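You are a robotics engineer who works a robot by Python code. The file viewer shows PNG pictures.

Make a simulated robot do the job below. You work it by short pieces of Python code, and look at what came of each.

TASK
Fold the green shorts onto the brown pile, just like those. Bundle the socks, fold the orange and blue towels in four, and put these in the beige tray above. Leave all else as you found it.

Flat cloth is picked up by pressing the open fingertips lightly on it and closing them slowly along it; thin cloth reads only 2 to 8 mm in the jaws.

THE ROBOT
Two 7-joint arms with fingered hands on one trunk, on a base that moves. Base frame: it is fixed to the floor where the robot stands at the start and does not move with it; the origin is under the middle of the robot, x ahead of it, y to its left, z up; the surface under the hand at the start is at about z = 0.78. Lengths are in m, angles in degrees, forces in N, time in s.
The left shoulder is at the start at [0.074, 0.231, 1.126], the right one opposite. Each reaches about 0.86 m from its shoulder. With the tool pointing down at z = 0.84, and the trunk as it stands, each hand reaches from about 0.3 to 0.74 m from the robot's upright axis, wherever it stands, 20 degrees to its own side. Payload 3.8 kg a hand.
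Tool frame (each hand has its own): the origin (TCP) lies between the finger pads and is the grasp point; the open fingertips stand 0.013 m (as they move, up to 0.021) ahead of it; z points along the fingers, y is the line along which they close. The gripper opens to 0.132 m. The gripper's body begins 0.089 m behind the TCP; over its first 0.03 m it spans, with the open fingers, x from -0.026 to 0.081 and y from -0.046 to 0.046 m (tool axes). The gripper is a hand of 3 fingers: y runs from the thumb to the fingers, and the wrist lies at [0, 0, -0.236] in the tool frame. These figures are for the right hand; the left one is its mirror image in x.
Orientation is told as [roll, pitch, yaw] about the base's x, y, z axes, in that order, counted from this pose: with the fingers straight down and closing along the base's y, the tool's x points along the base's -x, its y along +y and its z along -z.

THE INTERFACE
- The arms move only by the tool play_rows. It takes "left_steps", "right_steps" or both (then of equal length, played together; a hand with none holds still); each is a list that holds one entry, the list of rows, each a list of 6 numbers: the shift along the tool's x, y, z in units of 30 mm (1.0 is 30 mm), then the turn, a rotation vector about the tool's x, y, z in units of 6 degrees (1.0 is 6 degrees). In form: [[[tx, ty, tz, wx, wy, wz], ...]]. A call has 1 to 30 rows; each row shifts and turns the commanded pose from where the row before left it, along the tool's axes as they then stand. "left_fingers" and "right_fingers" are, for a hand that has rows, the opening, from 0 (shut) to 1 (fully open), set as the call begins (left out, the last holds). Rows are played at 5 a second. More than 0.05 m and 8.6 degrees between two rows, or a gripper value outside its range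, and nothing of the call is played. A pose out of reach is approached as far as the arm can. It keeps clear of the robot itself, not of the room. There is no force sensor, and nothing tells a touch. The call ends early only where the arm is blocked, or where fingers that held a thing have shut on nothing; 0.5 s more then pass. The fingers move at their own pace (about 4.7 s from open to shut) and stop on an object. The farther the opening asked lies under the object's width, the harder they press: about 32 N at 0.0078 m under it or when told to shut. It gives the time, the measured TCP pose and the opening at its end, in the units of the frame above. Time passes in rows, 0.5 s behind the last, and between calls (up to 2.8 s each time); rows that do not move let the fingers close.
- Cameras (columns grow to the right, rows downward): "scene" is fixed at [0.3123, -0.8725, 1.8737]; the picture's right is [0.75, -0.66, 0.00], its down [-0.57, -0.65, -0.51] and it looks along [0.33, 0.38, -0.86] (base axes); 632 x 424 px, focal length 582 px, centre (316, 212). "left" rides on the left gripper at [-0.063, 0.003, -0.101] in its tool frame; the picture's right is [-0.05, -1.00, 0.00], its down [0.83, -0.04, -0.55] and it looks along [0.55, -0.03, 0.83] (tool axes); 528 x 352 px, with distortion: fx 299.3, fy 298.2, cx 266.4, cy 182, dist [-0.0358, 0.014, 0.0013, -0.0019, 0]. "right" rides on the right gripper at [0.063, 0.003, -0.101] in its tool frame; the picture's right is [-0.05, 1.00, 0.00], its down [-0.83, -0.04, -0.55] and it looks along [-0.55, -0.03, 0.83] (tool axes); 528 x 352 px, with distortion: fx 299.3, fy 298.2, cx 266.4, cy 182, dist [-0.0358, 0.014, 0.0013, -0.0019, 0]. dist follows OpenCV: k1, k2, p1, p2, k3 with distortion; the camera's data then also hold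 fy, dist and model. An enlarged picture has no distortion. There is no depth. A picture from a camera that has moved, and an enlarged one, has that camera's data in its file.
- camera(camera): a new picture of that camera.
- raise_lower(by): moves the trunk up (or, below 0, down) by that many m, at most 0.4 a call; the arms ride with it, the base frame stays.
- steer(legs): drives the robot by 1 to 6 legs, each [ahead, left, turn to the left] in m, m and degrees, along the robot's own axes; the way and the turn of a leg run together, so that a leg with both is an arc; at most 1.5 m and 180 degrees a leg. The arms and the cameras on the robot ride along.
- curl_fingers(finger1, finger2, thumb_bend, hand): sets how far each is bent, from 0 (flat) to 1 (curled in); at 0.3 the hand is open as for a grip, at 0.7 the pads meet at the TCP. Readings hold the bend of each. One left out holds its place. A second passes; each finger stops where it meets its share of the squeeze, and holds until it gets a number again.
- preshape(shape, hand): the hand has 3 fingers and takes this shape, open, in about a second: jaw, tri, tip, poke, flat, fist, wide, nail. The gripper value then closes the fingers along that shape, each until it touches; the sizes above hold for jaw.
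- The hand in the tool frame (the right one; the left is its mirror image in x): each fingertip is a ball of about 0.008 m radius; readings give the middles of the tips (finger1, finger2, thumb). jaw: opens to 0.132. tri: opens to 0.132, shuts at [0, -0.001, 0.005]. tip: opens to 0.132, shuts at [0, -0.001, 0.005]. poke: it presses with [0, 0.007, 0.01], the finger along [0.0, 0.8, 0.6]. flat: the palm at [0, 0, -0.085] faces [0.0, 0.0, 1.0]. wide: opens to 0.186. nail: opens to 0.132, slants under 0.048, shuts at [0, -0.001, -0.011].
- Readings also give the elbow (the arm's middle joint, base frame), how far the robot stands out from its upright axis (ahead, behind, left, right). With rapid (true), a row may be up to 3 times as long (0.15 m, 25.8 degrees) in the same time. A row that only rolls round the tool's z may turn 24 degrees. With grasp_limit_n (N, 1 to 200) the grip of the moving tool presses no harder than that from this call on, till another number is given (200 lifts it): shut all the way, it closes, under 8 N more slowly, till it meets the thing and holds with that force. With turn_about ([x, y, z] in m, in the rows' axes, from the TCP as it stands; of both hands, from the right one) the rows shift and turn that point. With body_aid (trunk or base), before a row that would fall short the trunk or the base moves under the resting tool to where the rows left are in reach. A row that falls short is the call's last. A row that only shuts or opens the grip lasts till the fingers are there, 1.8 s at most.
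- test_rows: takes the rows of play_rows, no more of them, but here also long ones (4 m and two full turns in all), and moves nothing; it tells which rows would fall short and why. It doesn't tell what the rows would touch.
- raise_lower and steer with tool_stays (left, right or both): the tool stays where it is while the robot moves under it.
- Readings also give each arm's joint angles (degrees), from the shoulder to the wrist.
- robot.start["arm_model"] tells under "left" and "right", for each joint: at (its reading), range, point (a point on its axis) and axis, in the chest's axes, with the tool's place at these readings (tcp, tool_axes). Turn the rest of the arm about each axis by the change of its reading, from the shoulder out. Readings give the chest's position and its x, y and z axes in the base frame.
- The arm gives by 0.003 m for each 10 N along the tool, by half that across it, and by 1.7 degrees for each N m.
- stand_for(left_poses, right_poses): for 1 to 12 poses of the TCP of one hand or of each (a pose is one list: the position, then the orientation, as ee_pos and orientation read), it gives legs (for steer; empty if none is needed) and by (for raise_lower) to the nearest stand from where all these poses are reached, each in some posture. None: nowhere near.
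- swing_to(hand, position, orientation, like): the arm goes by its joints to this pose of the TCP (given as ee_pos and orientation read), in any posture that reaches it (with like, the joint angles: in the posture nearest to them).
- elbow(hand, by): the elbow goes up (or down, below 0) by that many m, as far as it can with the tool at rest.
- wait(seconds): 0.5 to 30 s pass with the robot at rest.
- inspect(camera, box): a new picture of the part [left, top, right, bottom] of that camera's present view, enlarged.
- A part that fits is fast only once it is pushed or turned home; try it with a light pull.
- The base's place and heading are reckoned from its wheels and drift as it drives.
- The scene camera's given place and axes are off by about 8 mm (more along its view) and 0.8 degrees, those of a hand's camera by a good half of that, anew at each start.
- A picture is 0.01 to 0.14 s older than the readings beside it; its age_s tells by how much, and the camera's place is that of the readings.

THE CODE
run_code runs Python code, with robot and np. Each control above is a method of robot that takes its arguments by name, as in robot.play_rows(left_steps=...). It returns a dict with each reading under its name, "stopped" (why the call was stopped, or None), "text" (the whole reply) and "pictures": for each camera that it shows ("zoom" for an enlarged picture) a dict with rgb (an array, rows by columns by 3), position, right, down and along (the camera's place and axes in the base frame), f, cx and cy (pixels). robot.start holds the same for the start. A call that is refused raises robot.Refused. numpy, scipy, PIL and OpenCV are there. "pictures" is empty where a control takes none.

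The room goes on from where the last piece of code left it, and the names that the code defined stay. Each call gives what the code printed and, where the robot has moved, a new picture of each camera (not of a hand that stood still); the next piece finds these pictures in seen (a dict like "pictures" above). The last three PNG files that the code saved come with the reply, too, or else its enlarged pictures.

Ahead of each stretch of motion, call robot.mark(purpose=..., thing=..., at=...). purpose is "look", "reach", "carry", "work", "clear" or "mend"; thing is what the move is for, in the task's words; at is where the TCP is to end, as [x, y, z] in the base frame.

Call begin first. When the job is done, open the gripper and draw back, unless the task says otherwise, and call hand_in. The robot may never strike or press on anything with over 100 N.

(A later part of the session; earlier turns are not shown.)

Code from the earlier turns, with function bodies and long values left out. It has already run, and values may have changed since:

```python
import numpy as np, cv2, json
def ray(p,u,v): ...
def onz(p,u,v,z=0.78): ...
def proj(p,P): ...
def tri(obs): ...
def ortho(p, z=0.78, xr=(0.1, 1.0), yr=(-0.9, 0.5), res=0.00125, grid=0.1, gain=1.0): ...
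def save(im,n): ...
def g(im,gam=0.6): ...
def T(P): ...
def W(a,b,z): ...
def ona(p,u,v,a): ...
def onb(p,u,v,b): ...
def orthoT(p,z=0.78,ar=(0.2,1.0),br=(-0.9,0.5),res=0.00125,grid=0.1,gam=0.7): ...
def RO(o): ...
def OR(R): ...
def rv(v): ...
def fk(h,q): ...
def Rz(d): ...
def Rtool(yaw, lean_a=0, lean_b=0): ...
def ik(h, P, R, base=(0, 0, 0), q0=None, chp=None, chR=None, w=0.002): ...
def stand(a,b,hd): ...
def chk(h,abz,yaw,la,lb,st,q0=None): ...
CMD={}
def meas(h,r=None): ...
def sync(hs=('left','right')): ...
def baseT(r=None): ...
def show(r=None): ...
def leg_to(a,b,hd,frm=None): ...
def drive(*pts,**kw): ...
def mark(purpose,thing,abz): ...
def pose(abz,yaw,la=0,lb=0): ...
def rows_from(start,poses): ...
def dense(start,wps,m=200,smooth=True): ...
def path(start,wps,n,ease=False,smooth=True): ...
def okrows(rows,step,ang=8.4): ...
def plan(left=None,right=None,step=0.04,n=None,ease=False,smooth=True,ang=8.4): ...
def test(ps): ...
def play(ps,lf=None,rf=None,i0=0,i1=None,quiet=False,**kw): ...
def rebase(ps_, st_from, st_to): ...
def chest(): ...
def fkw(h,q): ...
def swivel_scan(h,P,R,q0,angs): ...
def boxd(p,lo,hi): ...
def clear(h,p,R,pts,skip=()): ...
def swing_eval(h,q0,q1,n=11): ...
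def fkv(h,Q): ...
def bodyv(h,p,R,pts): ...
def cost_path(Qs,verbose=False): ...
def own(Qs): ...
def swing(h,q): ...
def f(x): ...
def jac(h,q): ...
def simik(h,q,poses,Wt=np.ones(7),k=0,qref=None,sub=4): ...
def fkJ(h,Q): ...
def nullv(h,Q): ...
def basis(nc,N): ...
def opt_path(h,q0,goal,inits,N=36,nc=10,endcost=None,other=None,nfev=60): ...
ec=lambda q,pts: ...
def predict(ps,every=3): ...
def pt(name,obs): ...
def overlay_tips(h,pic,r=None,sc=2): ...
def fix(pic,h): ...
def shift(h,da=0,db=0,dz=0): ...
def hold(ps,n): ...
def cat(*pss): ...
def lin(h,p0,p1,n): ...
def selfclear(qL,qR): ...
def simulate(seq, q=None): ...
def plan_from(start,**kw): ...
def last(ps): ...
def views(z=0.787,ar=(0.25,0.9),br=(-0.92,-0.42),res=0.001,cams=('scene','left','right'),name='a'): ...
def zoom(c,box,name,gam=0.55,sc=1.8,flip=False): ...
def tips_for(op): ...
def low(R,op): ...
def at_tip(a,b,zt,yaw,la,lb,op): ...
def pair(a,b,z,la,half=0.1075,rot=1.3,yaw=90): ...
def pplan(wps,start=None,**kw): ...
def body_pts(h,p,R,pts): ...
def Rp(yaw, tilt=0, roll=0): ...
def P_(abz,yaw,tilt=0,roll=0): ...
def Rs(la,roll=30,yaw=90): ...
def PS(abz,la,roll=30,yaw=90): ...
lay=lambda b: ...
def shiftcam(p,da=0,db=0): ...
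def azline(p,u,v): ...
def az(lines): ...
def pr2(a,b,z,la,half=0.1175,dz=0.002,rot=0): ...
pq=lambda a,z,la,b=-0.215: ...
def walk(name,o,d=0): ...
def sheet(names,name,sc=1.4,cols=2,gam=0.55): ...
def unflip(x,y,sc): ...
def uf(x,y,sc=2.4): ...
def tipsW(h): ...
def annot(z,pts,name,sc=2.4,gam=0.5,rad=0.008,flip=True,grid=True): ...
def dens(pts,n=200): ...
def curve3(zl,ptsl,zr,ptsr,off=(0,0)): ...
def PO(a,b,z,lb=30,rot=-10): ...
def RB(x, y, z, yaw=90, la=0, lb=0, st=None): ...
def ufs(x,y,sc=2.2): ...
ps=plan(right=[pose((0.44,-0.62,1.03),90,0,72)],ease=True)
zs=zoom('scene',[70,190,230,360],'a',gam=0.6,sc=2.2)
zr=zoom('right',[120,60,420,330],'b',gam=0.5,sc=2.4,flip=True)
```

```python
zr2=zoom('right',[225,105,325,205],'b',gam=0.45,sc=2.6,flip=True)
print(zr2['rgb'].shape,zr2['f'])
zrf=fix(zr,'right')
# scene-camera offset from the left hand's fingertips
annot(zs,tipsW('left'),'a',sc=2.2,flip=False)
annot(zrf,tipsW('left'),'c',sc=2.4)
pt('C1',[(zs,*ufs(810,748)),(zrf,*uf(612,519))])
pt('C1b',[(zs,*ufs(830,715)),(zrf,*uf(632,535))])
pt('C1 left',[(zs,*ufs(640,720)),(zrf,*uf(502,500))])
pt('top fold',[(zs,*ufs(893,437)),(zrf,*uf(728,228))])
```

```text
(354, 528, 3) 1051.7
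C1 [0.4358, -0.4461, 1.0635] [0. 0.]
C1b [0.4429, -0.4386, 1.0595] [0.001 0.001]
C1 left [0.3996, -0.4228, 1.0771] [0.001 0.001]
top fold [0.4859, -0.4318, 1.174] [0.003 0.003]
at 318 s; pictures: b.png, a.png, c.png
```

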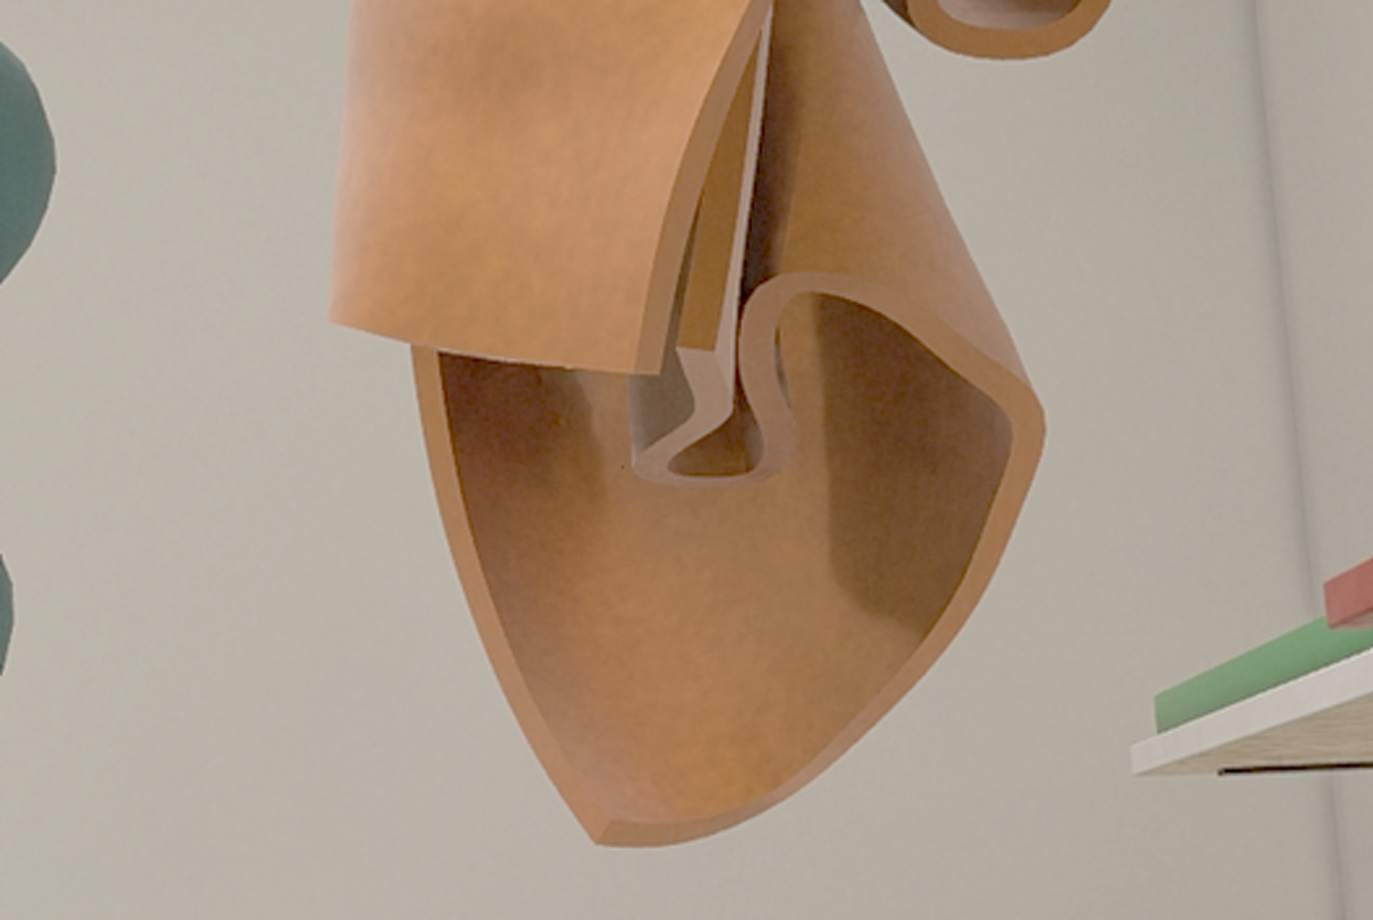

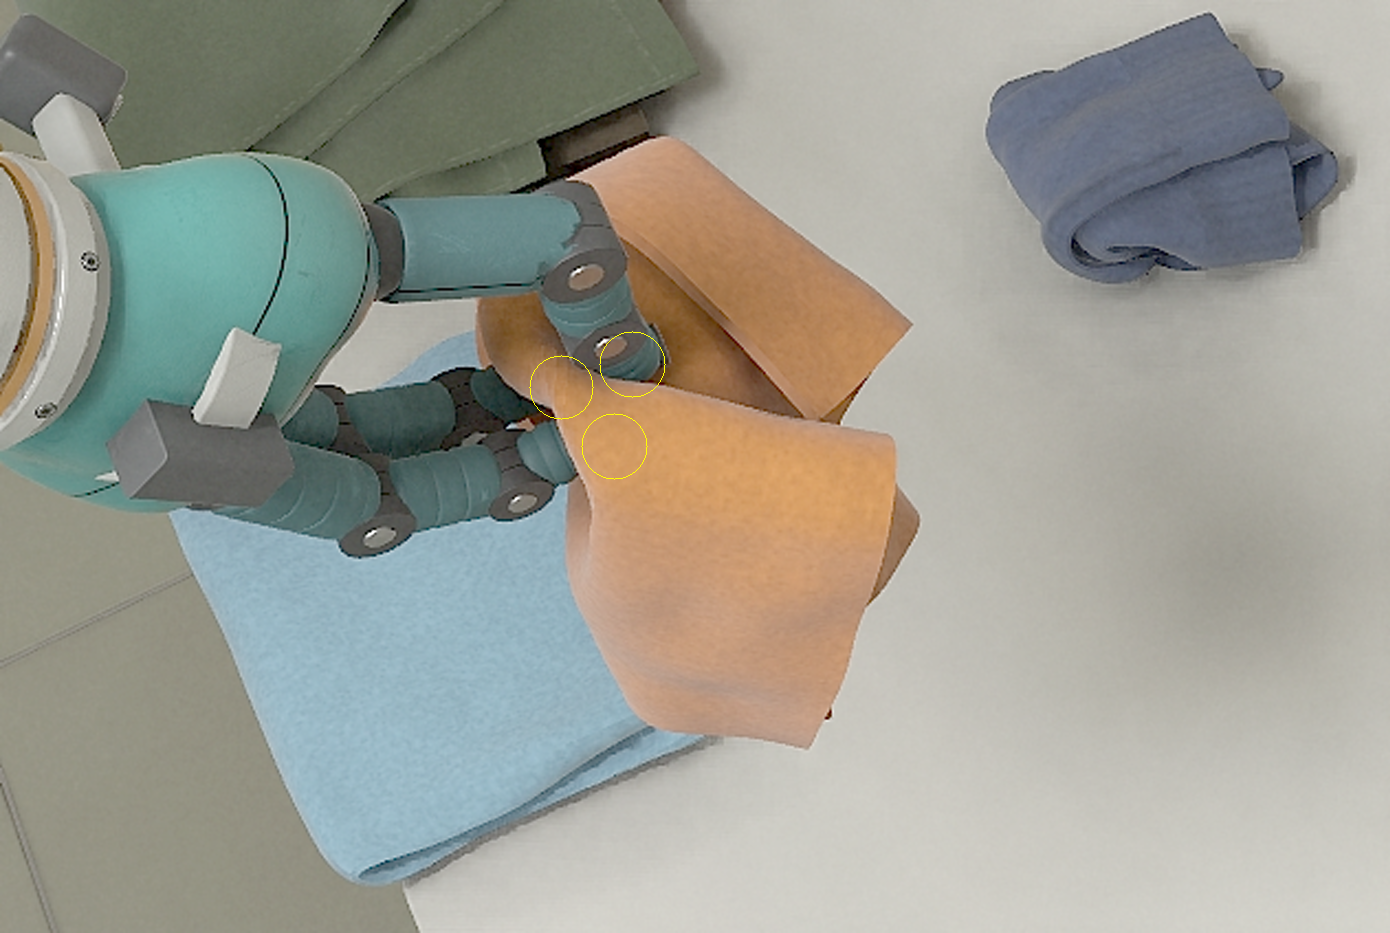

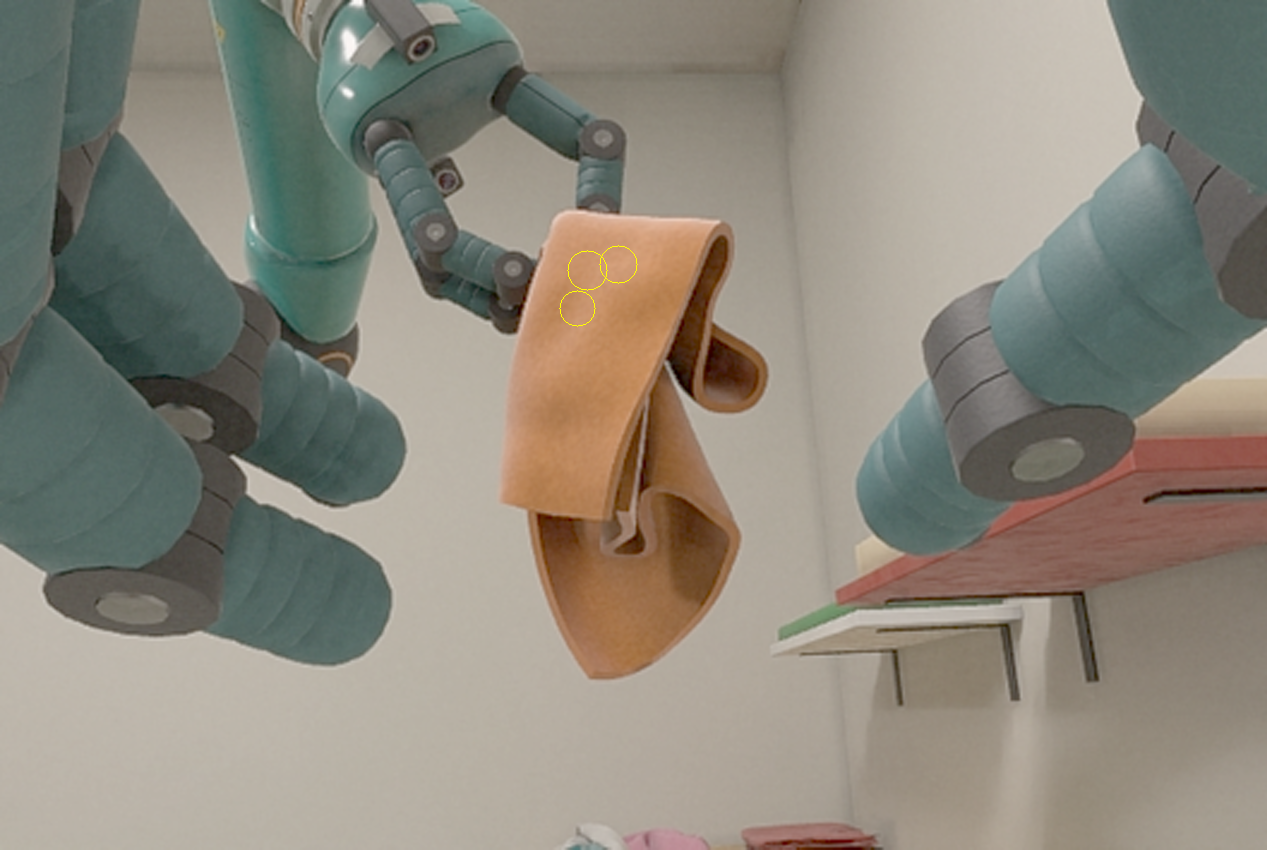

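```python
zl=fix(robot.inspect(camera='left',box=[90,0,330,180])['pictures']['zoom'],'left')
zr2f=fix(zr2,'right')
# epipolar line of the lowest corner in the left picture
line=[onb(zr2f,*uf(600,843,2.6),b_) for b_ in np.arange(-0.46,-0.27,0.02)]
print(T(np.array(line)))
annot(zl,line,'a',rad=0.001)
line2=[onb(zr2f,*uf(1043,420,2.6),b_) for b_ in np.arange(-0.46,-0.27,0.02)]
annot(zs,line+line2,'b',sc=2.2,flip=False,rad=0.001); print(T(np.array(line2)))
```

```text
[[ 0.428 -0.46   1.014]
 [ 0.427 -0.44   1.015]
 [ 0.426 -0.42   1.016]
 [ 0.425 -0.4    1.017]
 [ 0.425 -0.38   1.018]
 [ 0.424 -0.36   1.019]
 [ 0.423 -0.34   1.02 ]
 [ 0.422 -0.32   1.021]
 [ 0.422 -0.3    1.022]
 [ 0.421 -0.28   1.023]]
[[ 0.474 -0.46   1.054]
 [ 0.477 -0.44   1.058]
 [ 0.48  -0.42   1.062]
 [ 0.482 -0.4    1.066]
 [ 0.485 -0.38   1.069]
 [ 0.488 -0.36   1.073]
 [ 0.49  -0.34   1.077]
 [ 0.493 -0.32   1.081]
 [ 0.496 -0.3    1.085]
 [ 0.498 -0.28   1.089]]
at 318 s; pictures: a.png, b.png
```

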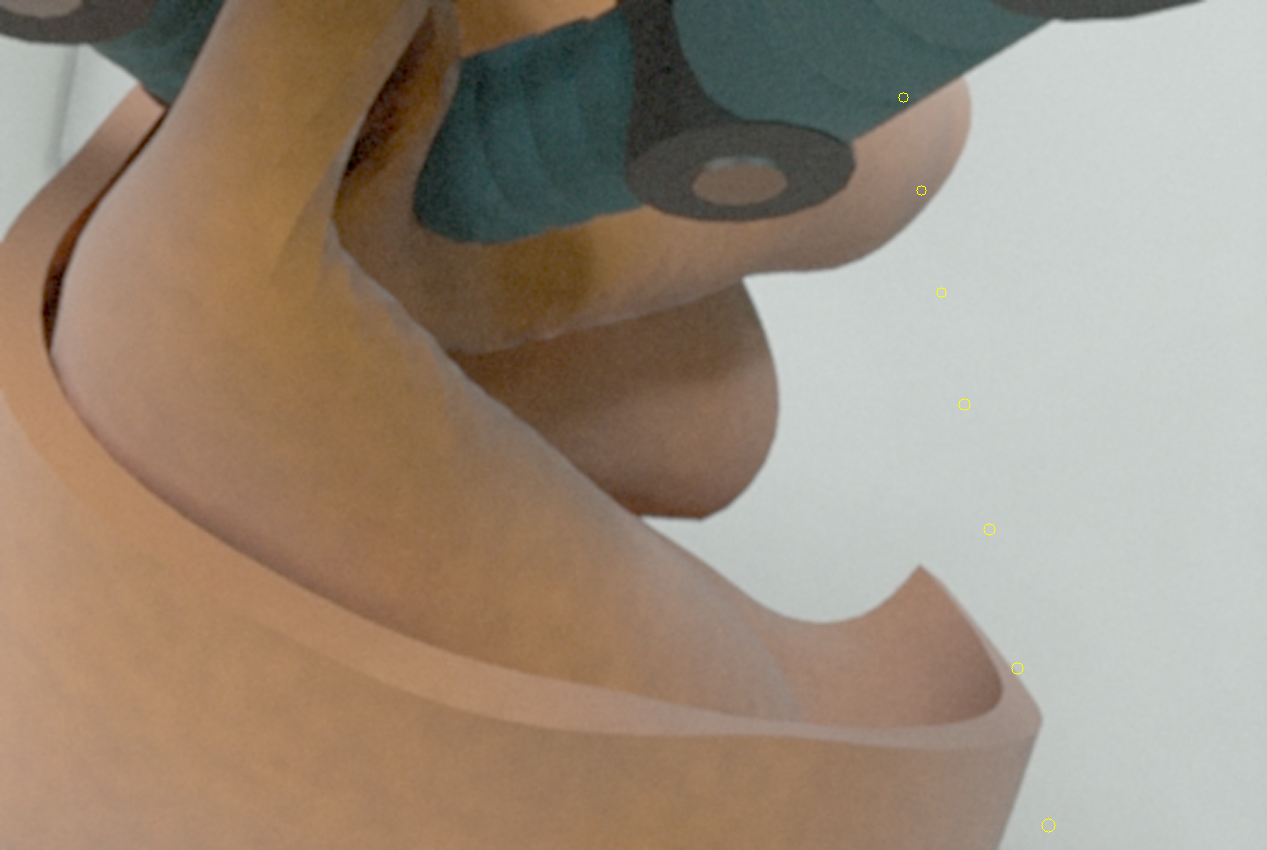

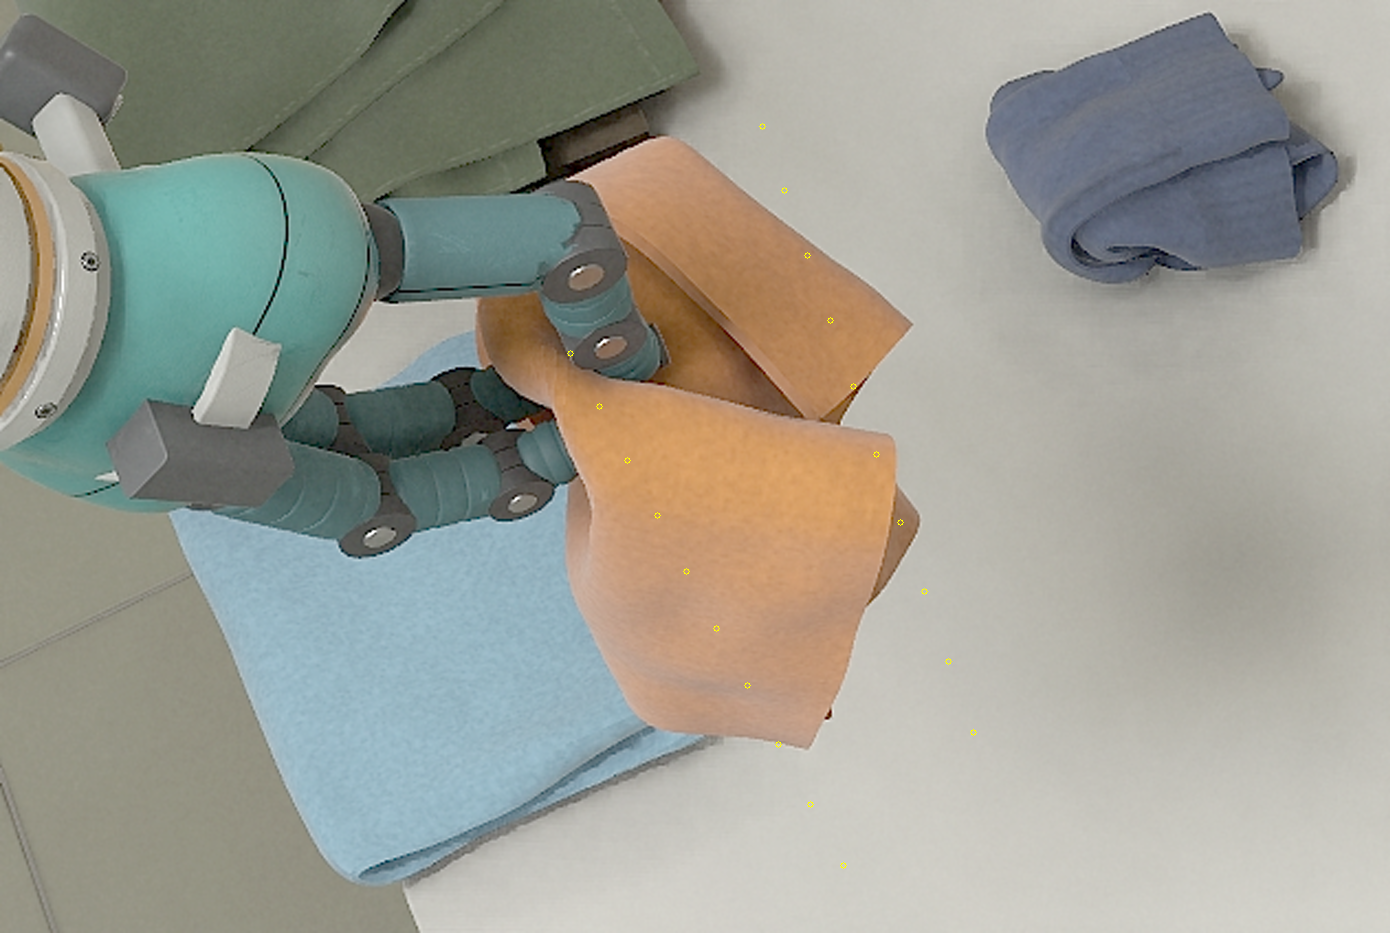

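```python
C3=pt('C3',[(zl,*uf(920,567)),(zr2f,*uf(600,843,2.6))])
PL,RL=CMD['left']
for (a_,b_,z_,rot) in [(0.45,-0.46,1.24,-90),(0.45,-0.46,1.21,-90),(0.42,-0.46,1.22,-90),(0.45,-0.46,1.22,-110)]:
    print('==',a_,b_,z_,rot)
    tl=(W(a_,b_,z_),Rz(rot)@RL); c=tl[0]+Rz(rot)@(C3-PL); cT=T(c)
    Rg_=Rz(rot+90)@Rtool(90,0,120); gp=c+np.array([0,0,0.022])
    ps=plan(left=[tl],right=[(gp-0.085*Rg_[:,2],Rg_)],ease=True)
    ps2=plan_from(last(ps),right=[(gp,Rg_)])
    simulate([('rows',ps),('rows',ps2)])
```

```text
C3 [0.4299, -0.3745, 1.0196] [0.005 0.005]
== 0.45 -0.46 1.24 -90
rows left 14 q [127.  56. -50.  70. -59. 100. -31.] err 0.000 lim [ 35.  74.  82.  32.  77.  15. 103.] {'shelf': 0.237, 'rail': 0.336, 'wall': 0.396, 'table': 0.373, 'lwall': 1.169, 'shelf2': 0.554} elb [ 0.275 -0.172  1.243]
rows right 14 q [ 61.  42. -35.  89.  -3.  49. -17.] err 0.000 lim [ 89.  65.  92.  41. 141.  66. 155.] {'shelf': 0.311, 'rail': 0.326, 'wall': 0.404, 'table': 0.106, 'lwall': 1.638, 'shelf2': 0.846} elb [ 0.232 -0.923  0.916]
   self (0.155, [0.129, 0.154]) hand dist max 0.271
rows left 3 q [127.  56. -50.  70. -59. 100. -31.] err 0.000 lim [ 43.  79.  97.  68. 105.  15. 141.] {'shelf': 0.237, 'rail': 0.336, 'wall': 0.396, 'table': 0.373, 'lwall': 1.24, 'shelf2': 0.57} elb [ 0.275 -0.172  1.243]
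rows right 3 q [ 69.  36. -38.  90.  -5.  38. -16.] err 0.000 lim [101.  59. 109.  54. 159.  70. 155.] {'shelf': 0.251, 'rail': 0.326, 'wall': 0.404, 'table': 0.105, 'lwall': 1.565, 'shelf2': 0.775} elb [ 0.265 -0.878  0.928]
   self (0.099, [0.148, 0.141]) hand dist max 0.173
== 0.45 -0.46 1.21 -90
rows left 14 q [123.  59. -50.  76. -59.  96. -30.] err 0.000 lim [ 35.  74.  82.  32.  77.  19. 103.] {'shelf': 0.22, 'rail': 0.328, 'wall': 0.396, 'table': 0.365, 'lwall': 1.165, 'shelf2': 0.55} elb [ 0.274 -0.157  1.227]
rows right 14 q [ 60.  40. -36.  86.  -4.  52. -19.] err 0.000 lim [ 89.  63.  92.  41. 141.  63. 153.] {'shelf': 0.317, 'rail': 0.326, 'wall': 0.404, 'table': 0.086, 'lwall': 1.638, 'shelf2': 0.847} elb [ 0.227 -0.917  0.905]
   self (0.155, [0.129, 0.152]) hand dist max 0.271
rows left 3 q [123.  59. -50.  76. -59.  96. -30.] err 0.000 lim [ 47.  82.  97.  68. 105.  19. 142.] {'shelf': 0.22, 'rail': 0.328, 'wall': 0.396, 'table': 0.365, 'lwall': 1.225, 'shelf2': 0.559} elb [ 0.274 -0.157  1.227]
rows right 3 q [ 67.  34. -39.  87.  -5.  42. -19.] err 0.000 lim [103.  57. 108.  57. 159.  67. 153.] {'shelf': 0.255, 'rail': 0.326, 'wall': 0.404, 'table': 0.092, 'lwall': 1.565, 'shelf2': 0.775} elb [ 0.257 -0.874  0.915]
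   self (0.099, [0.153, 0.139]) hand dist max 0.173
== 0.42 -0.46 1.22 -90
rows left 14 q [123.  61. -49.  82. -57.  96. -26.] err 0.000 lim [ 35.  73.  82.  31.  77.  19. 103.] {'shelf': 0.249, 'rail': 0.359, 'wall': 0.426, 'table': 0.368, 'lwall': 1.163, 'shelf2': 0.551} elb [ 0.265 -0.144  1.231]
rows right 14 q [ 56.  42. -35.  95.  -4.  47. -20.] err 0.000 lim [ 89.  65.  92.  41. 141.  68. 152.] {'shelf': 0.335, 'rail': 0.35, 'wall': 0.428, 'table': 0.089, 'lwall': 1.638, 'shelf2': 0.855} elb [ 0.211 -0.934  0.901]
   self (0.155, [0.128, 0.156]) hand dist max 0.271
rows left 3 q [123.  61. -49.  82. -57.  96. -26.] err 0.000 lim [ 47.  84.  98.  62. 107.  19. 146.] {'shelf': 0.249, 'rail': 0.359, 'wall': 0.426, 'table': 0.368, 'lwall': 1.212, 'shelf2': 0.556} elb [ 0.265 -0.144  1.231]
rows right 3 q [ 64.  36. -38.  96.  -5.  36. -19.] err 0.000 lim [106.  59. 109.  48. 159.  72. 153.] {'shelf': 0.275, 'rail': 0.356, 'wall': 0.434, 'table': 0.094, 'lwall': 1.565, 'shelf2': 0.783} elb [ 0.246 -0.888  0.909]
   self (0.099, [0.156, 0.143]) hand dist max 0.173
== 0.45 -0.46 1.22 -110
rows left 17 q [126.  50. -50.  59. -56. 109. -53.] err 0.000 lim [ 35.  73.  82.  32.  77.   6. 103.] {'shelf': 0.219, 'rail': 0.314, 'wall': 0.379, 'table': 0.365, 'lwall': 1.162, 'shelf2': 0.549} elb [ 0.291 -0.203  1.235]
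rows right 17 q [ 44.  36. -26. 109. -12.  24. -26.] err 0.000 lim [ 89.  59.  92.  33. 141.  69. 146.] {'shelf': 0.333, 'rail': 0.351, 'wall': 0.429, 'table': 0.065, 'lwall': 1.639, 'shelf2': 0.854} elb [ 0.158 -0.925  0.853]
   self (0.155, [0.129, 0.15]) hand dist max 0.272
rows left 3 q [126.  50. -50.  59. -56. 109. -53.] err 0.000 lim [ 44.  73.  97.  57. 108.   6. 119.] {'shelf': 0.223, 'rail': 0.314, 'wall': 0.379, 'table': 0.367, 'lwall': 1.271, 'shelf2': 0.583} elb [ 0.291 -0.203  1.235]
rows right 3 q [ 56.  30. -31. 104. -13.  15. -25.] err 0.000 lim [114.  53. 116.  36. 151.  94. 146.] {'shelf': 0.267, 'rail': 0.343, 'wall': 0.421, 'table': 0.067, 'lwall': 1.57, 'shelf2': 0.78} elb [ 0.214 -0.874  0.869]
   self (0.099, [0.138, 0.137]) hand dist max 0.173
at 318 s; pictures: none, as the robot has not moved
```

```python
tl=(W(0.45,-0.46,1.24),Rz(-90)@RL); c=tl[0]+Rz(-90)@(C3+W(0,0.01,0)-PL); print(T(c))
Rg_=Rtool(90,0,120); gp=c+np.array([0,0,0.022])
ps=plan(left=[tl],right=[(gp-0.09*Rg_[:,2],Rg_)],ease=True,n=16)
mark('reach','orange towel',T(ps['right'][-1][0]))
r=play(ps,rf=0.05)
zs=zoom('scene',[130,220,290,400],'a',gam=0.6,sc=2.2)
zr=zoom('right',[130,50,410,290],'b',gam=0.45,sc=2.4,flip=True)
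zl=zoom('left',[90,0,400,240],'c',gam=0.5,sc=2.4,flip=True)
```

```text
[ 0.474 -0.458  1.08 ]
t 321.8 stopped None base [-0.068 -0.536  1.1  ] chest [-0.1368, -0.5218, 1.106]
  left tcp [0.4494, -0.4603, 1.2407] dev mm [-0.6, -0.3, 0.7] ang 0.2 z [0.01, -0.57, -0.82] y [-0.01, 0.82, -0.58] open 0.0101 bend [0.69, 0.72, 0.67] 
     tips [[-0.0121, 0.0113, 0.0037], [0.012, 0.0046, 0.0027], [-0.0008, -0.0094, 0.0023]] q [126.5, 56.4, -49.5, 70.4, -58.7, 99.8, -30.6] elb [ 0.274 -0.171  1.243]
  right tcp [0.474, -0.5359, 1.0574] dev mm [-0.2, -0.4, 0.5] ang 0.2 z [0.0, 0.87, 0.5] y [-1.0, -0.0, 0.0] open 0.0493 bend [0.55, 0.54, 0.55] 
     tips [[0.012, 0.0331, 0.0049], [-0.0129, 0.0333, 0.006], [0.0003, -0.0335, 0.0046]] q [62.4, 42.1, -35.7, 86.3, -2.1, 50.6, -17.2] elb [ 0.236 -0.922  0.921]
at 323 s; pictures: scene, right, left, a.png, b.png, c.png
```

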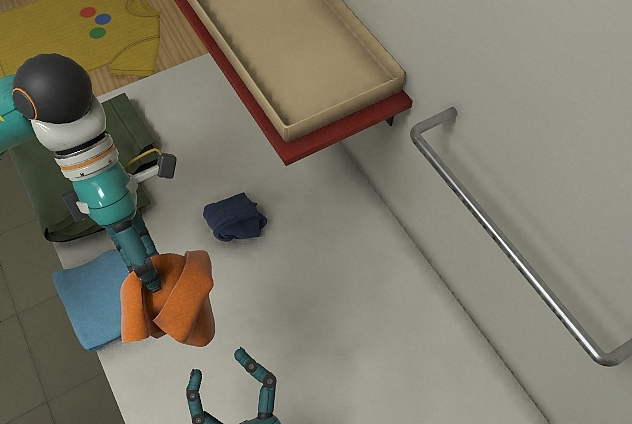

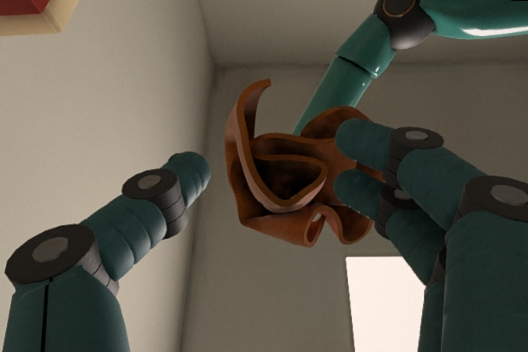

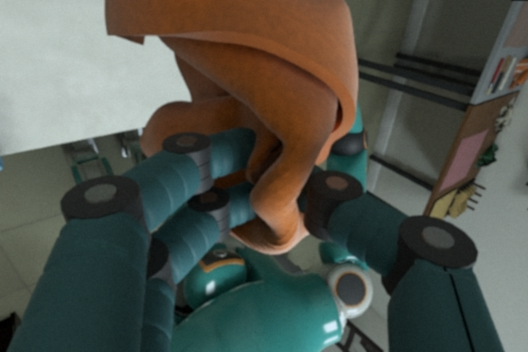

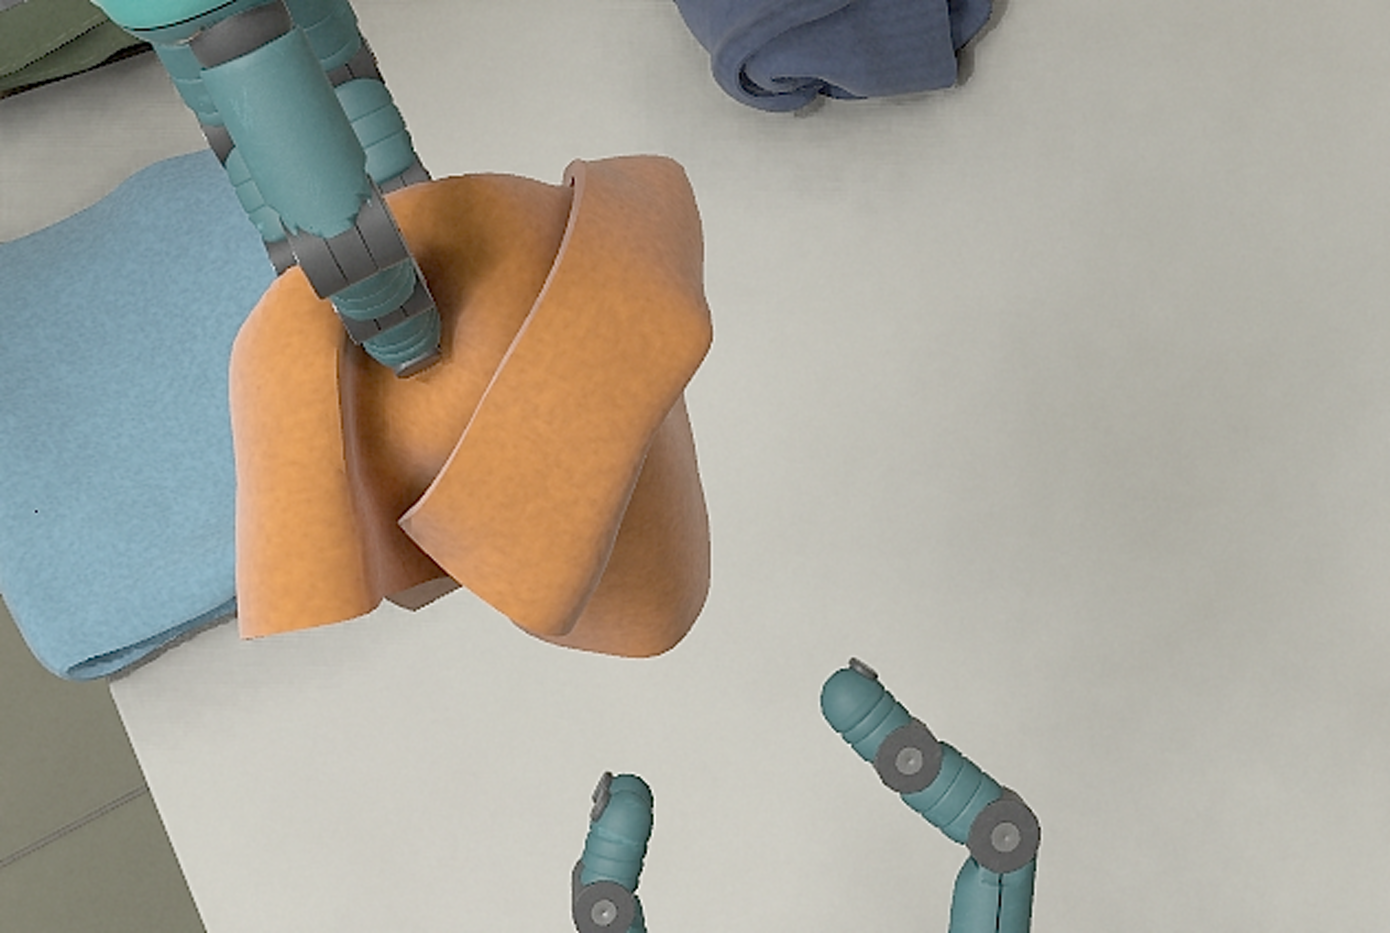

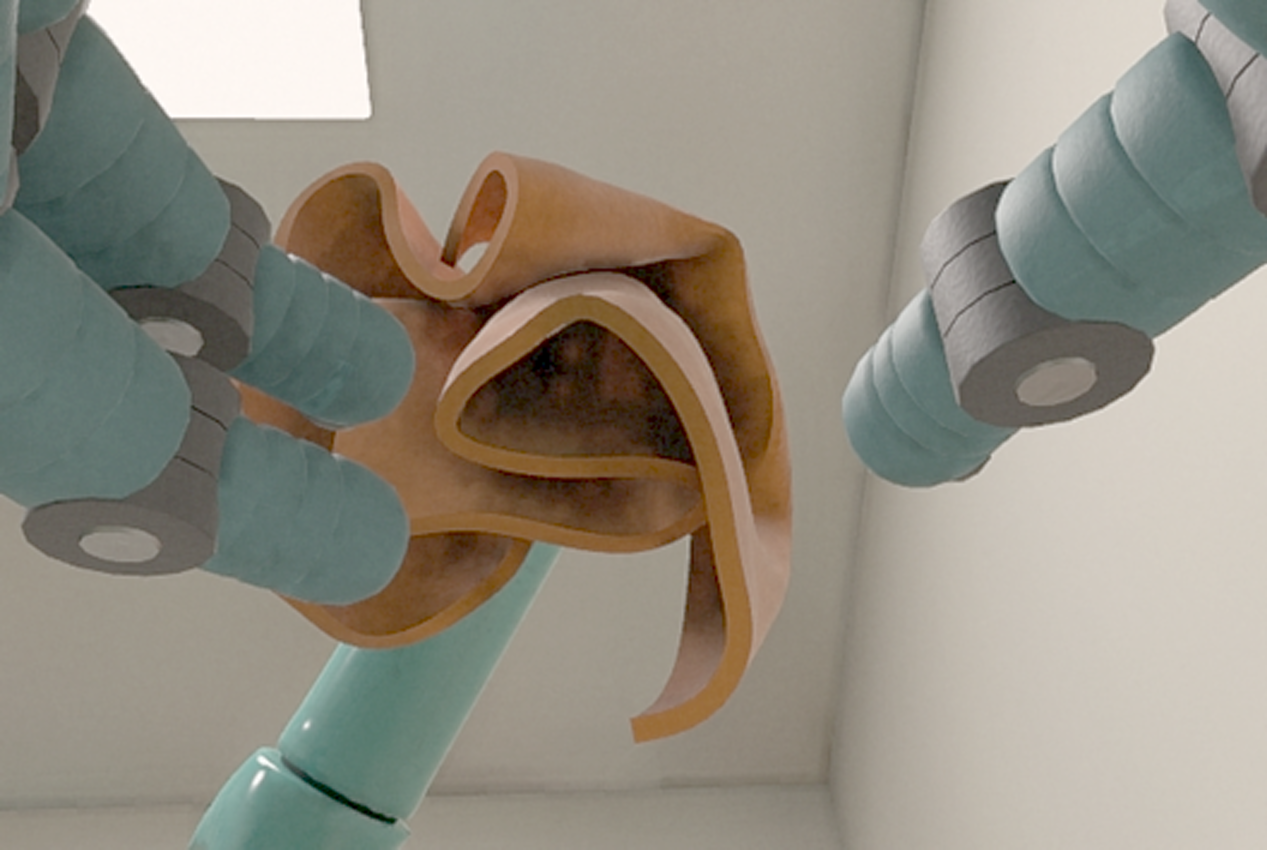

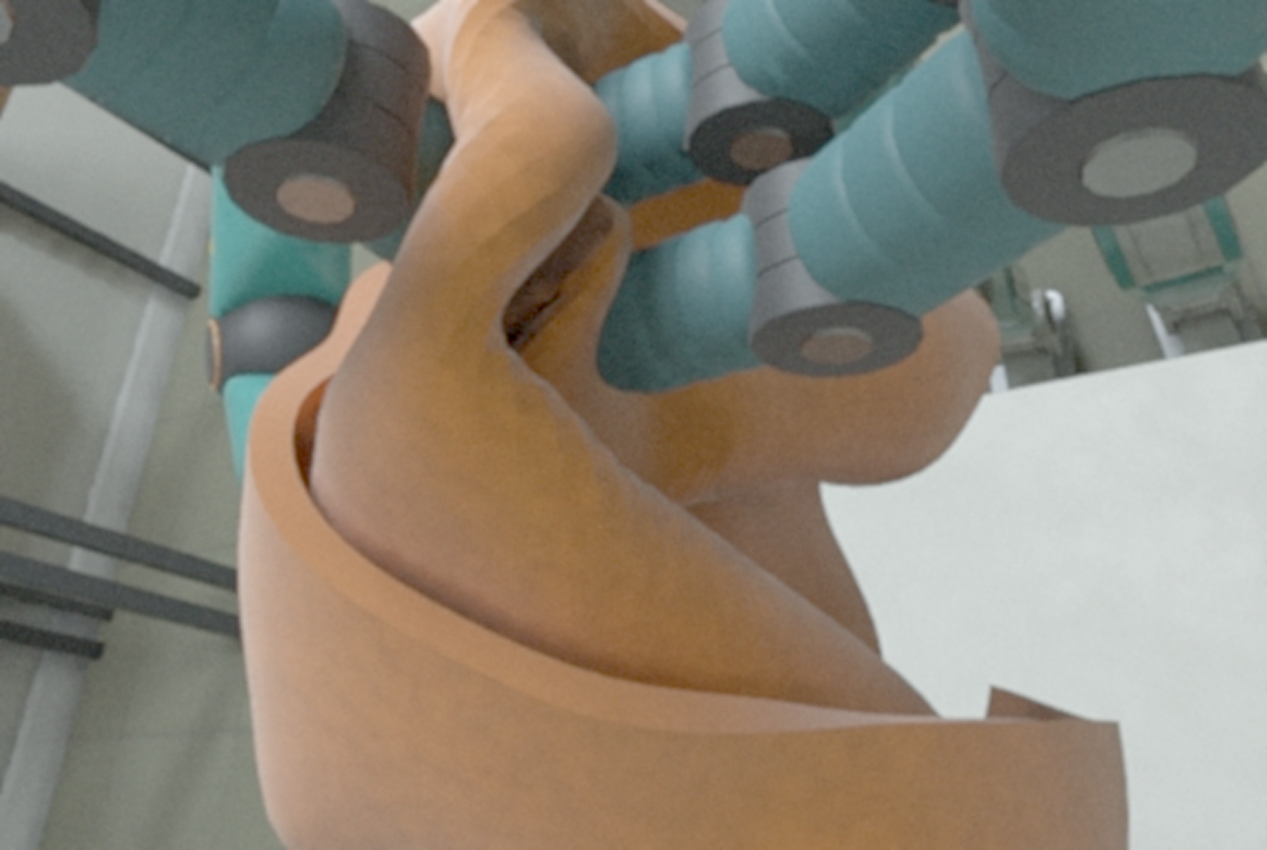

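```python
zrf=fix(zr,'right'); zlf=fix(zl,'left')
C3=pt('C3',[(zlf,*uf(990,688)),(zrf,*uf(634,730))])
F=pt('fold',[(zs,*ufs(650,655)),(zrf,*uf(600,290))])
F2=pt('A fold',[(zs,*ufs(562,633)),(zrf,*uf(500,157))])
F3=pt('bump',[(zs,*ufs(712,335)),(zrf,*uf(790,520))])
print('depth by thickness', [round(zrf['f']*2.4*t/24,3) for t in(0.004,0.0045,0.005)], 'tri depth',(C3-zrf['position'])@np.array(zrf['along']), 'fold depth',(F-zrf['position'])@np.array(zrf['along']))
for uv in[(634,730),(700,712),(737,650),(728,540),(705,440),(660,350),(590,305)]:
    print(uv,[np.round(T(onz(zrf,*uf(*uv),z_)),3).tolist() for z_ in(1.075,1.09,1.11)])
annot(zs,list(tipsW('right'))+list(tipsW('left'))+[C3],'a',sc=2.2,flip=False)
```

```text
C3 [0.474, -0.4629, 1.0786] [0.001 0.001]
fold [0.4662, -0.5203, 1.1307] [0.004 0.004]
A fold [0.4477, -0.5294, 1.1951] [0. 0.]
bump [0.5112, -0.4566, 1.1465] [0.001 0.001]
depth by thickness [0.173, 0.195, 0.217] tri depth 0.1704051510873964 fold depth 0.19131241880607613
(634, 730) [[0.473, -0.467, 1.075], [0.473, -0.452, 1.09], [0.473, -0.432, 1.11]]
(700, 712) [[0.483, -0.47, 1.075], [0.485, -0.455, 1.09], [0.487, -0.436, 1.11]]
(737, 650) [[0.489, -0.482, 1.075], [0.491, -0.469, 1.09], [0.494, -0.452, 1.11]]
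(728, 540) [[0.488, -0.503, 1.075], [0.489, -0.492, 1.09], [0.492, -0.478, 1.11]]
(705, 440) [[0.484, -0.519, 1.075], [0.486, -0.511, 1.09], [0.488, -0.499, 1.11]]
(660, 350) [[0.478, -0.533, 1.075], [0.479, -0.526, 1.09], [0.48, -0.517, 1.11]]
(590, 305) [[0.47, -0.54, 1.075], [0.469, -0.534, 1.09], [0.469, -0.526, 1.11]]
at 323 s; pictures: a.png
```

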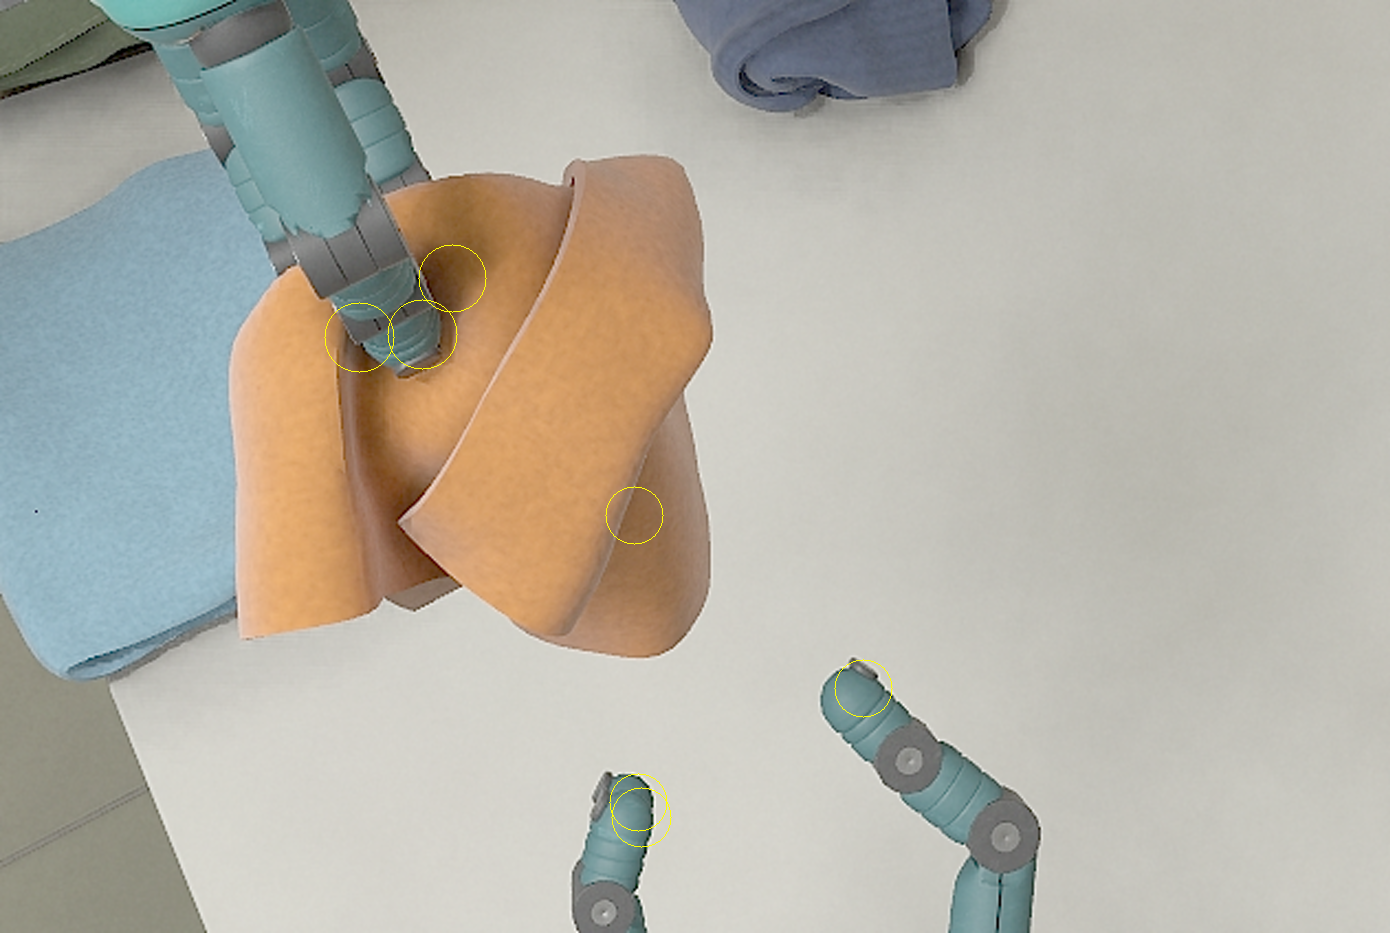

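```python
Rg_=Rtool(90,0,128); gp=W(0.487,-0.472,1.098)
ps=plan(right=[(gp-0.04*Rg_[:,2],Rg_),(gp,Rg_)],ease=True,n=7)
simulate([('rows',ps)])
mark('reach','orange towel',T(gp))
r=play(ps,rf=0.042)
zs=zoom('scene',[130,240,290,400],'a',gam=0.6,sc=2.0)
zr=zoom('right',[130,50,410,290],'b',gam=0.4,sc=2.4,flip=True)
zl=zoom('left',[60,0,330,200],'c',gam=0.5,sc=2.0,flip=True)
```

```text
rows left 7 q [127.  56. -50.  70. -59. 100. -31.] err 0.000 lim [ 43.  79.  97.  68. 105.  15. 141.] {'shelf': 0.237, 'rail': 0.336, 'wall': 0.396, 'table': 0.373, 'lwall': 1.24, 'shelf2': 0.57} elb [ 0.275 -0.172  1.243]
rows right 7 q [ 68.  30. -35.  80.  -1.  48. -21.] err 0.000 lim [102.  53. 112.  59. 162.  62. 151.] {'shelf': 0.244, 'rail': 0.303, 'wall': 0.381, 'table': 0.082, 'lwall': 1.579, 'shelf2': 0.783} elb [ 0.262 -0.852  0.913]
   self (0.107, [0.148, 0.131]) hand dist max 0.196
t 324.8 stopped None base [-0.068 -0.536  1.1  ] chest [-0.1367, -0.5217, 1.1059]
  left tcp [0.4497, -0.4602, 1.2404] dev mm [-0.3, -0.2, 0.4] ang 0.3 z [0.01, -0.57, -0.82] y [-0.02, 0.82, -0.58] open 0.0101 bend [0.69, 0.72, 0.67] 
     tips [[-0.0121, 0.0113, 0.0037], [0.012, 0.0046, 0.0027], [-0.0008, -0.0094, 0.0023]] q [126.4, 56.5, -49.5, 70.5, -58.8, 99.7, -30.5] elb [ 0.274 -0.171  1.243]
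  right tcp [0.4874, -0.4715, 1.0989] dev mm [0.4, 0.5, 0.9] ang 0.2 z [-0.0, 0.79, 0.62] y [-1.0, -0.0, 0.0] open 0.0413 bend [0.57, 0.58, 0.57] 
     tips [[0.0117, 0.029, 0.0051], [-0.0117, 0.0276, 0.0056], [-0.0004, -0.0301, 0.0035]] q [68.2, 29.8, -34.7, 80.0, -1.3, 48.1, -20.7] elb [ 0.263 -0.85   0.913]
at 325 s; pictures: scene, right, a.png, b.png, c.png
```

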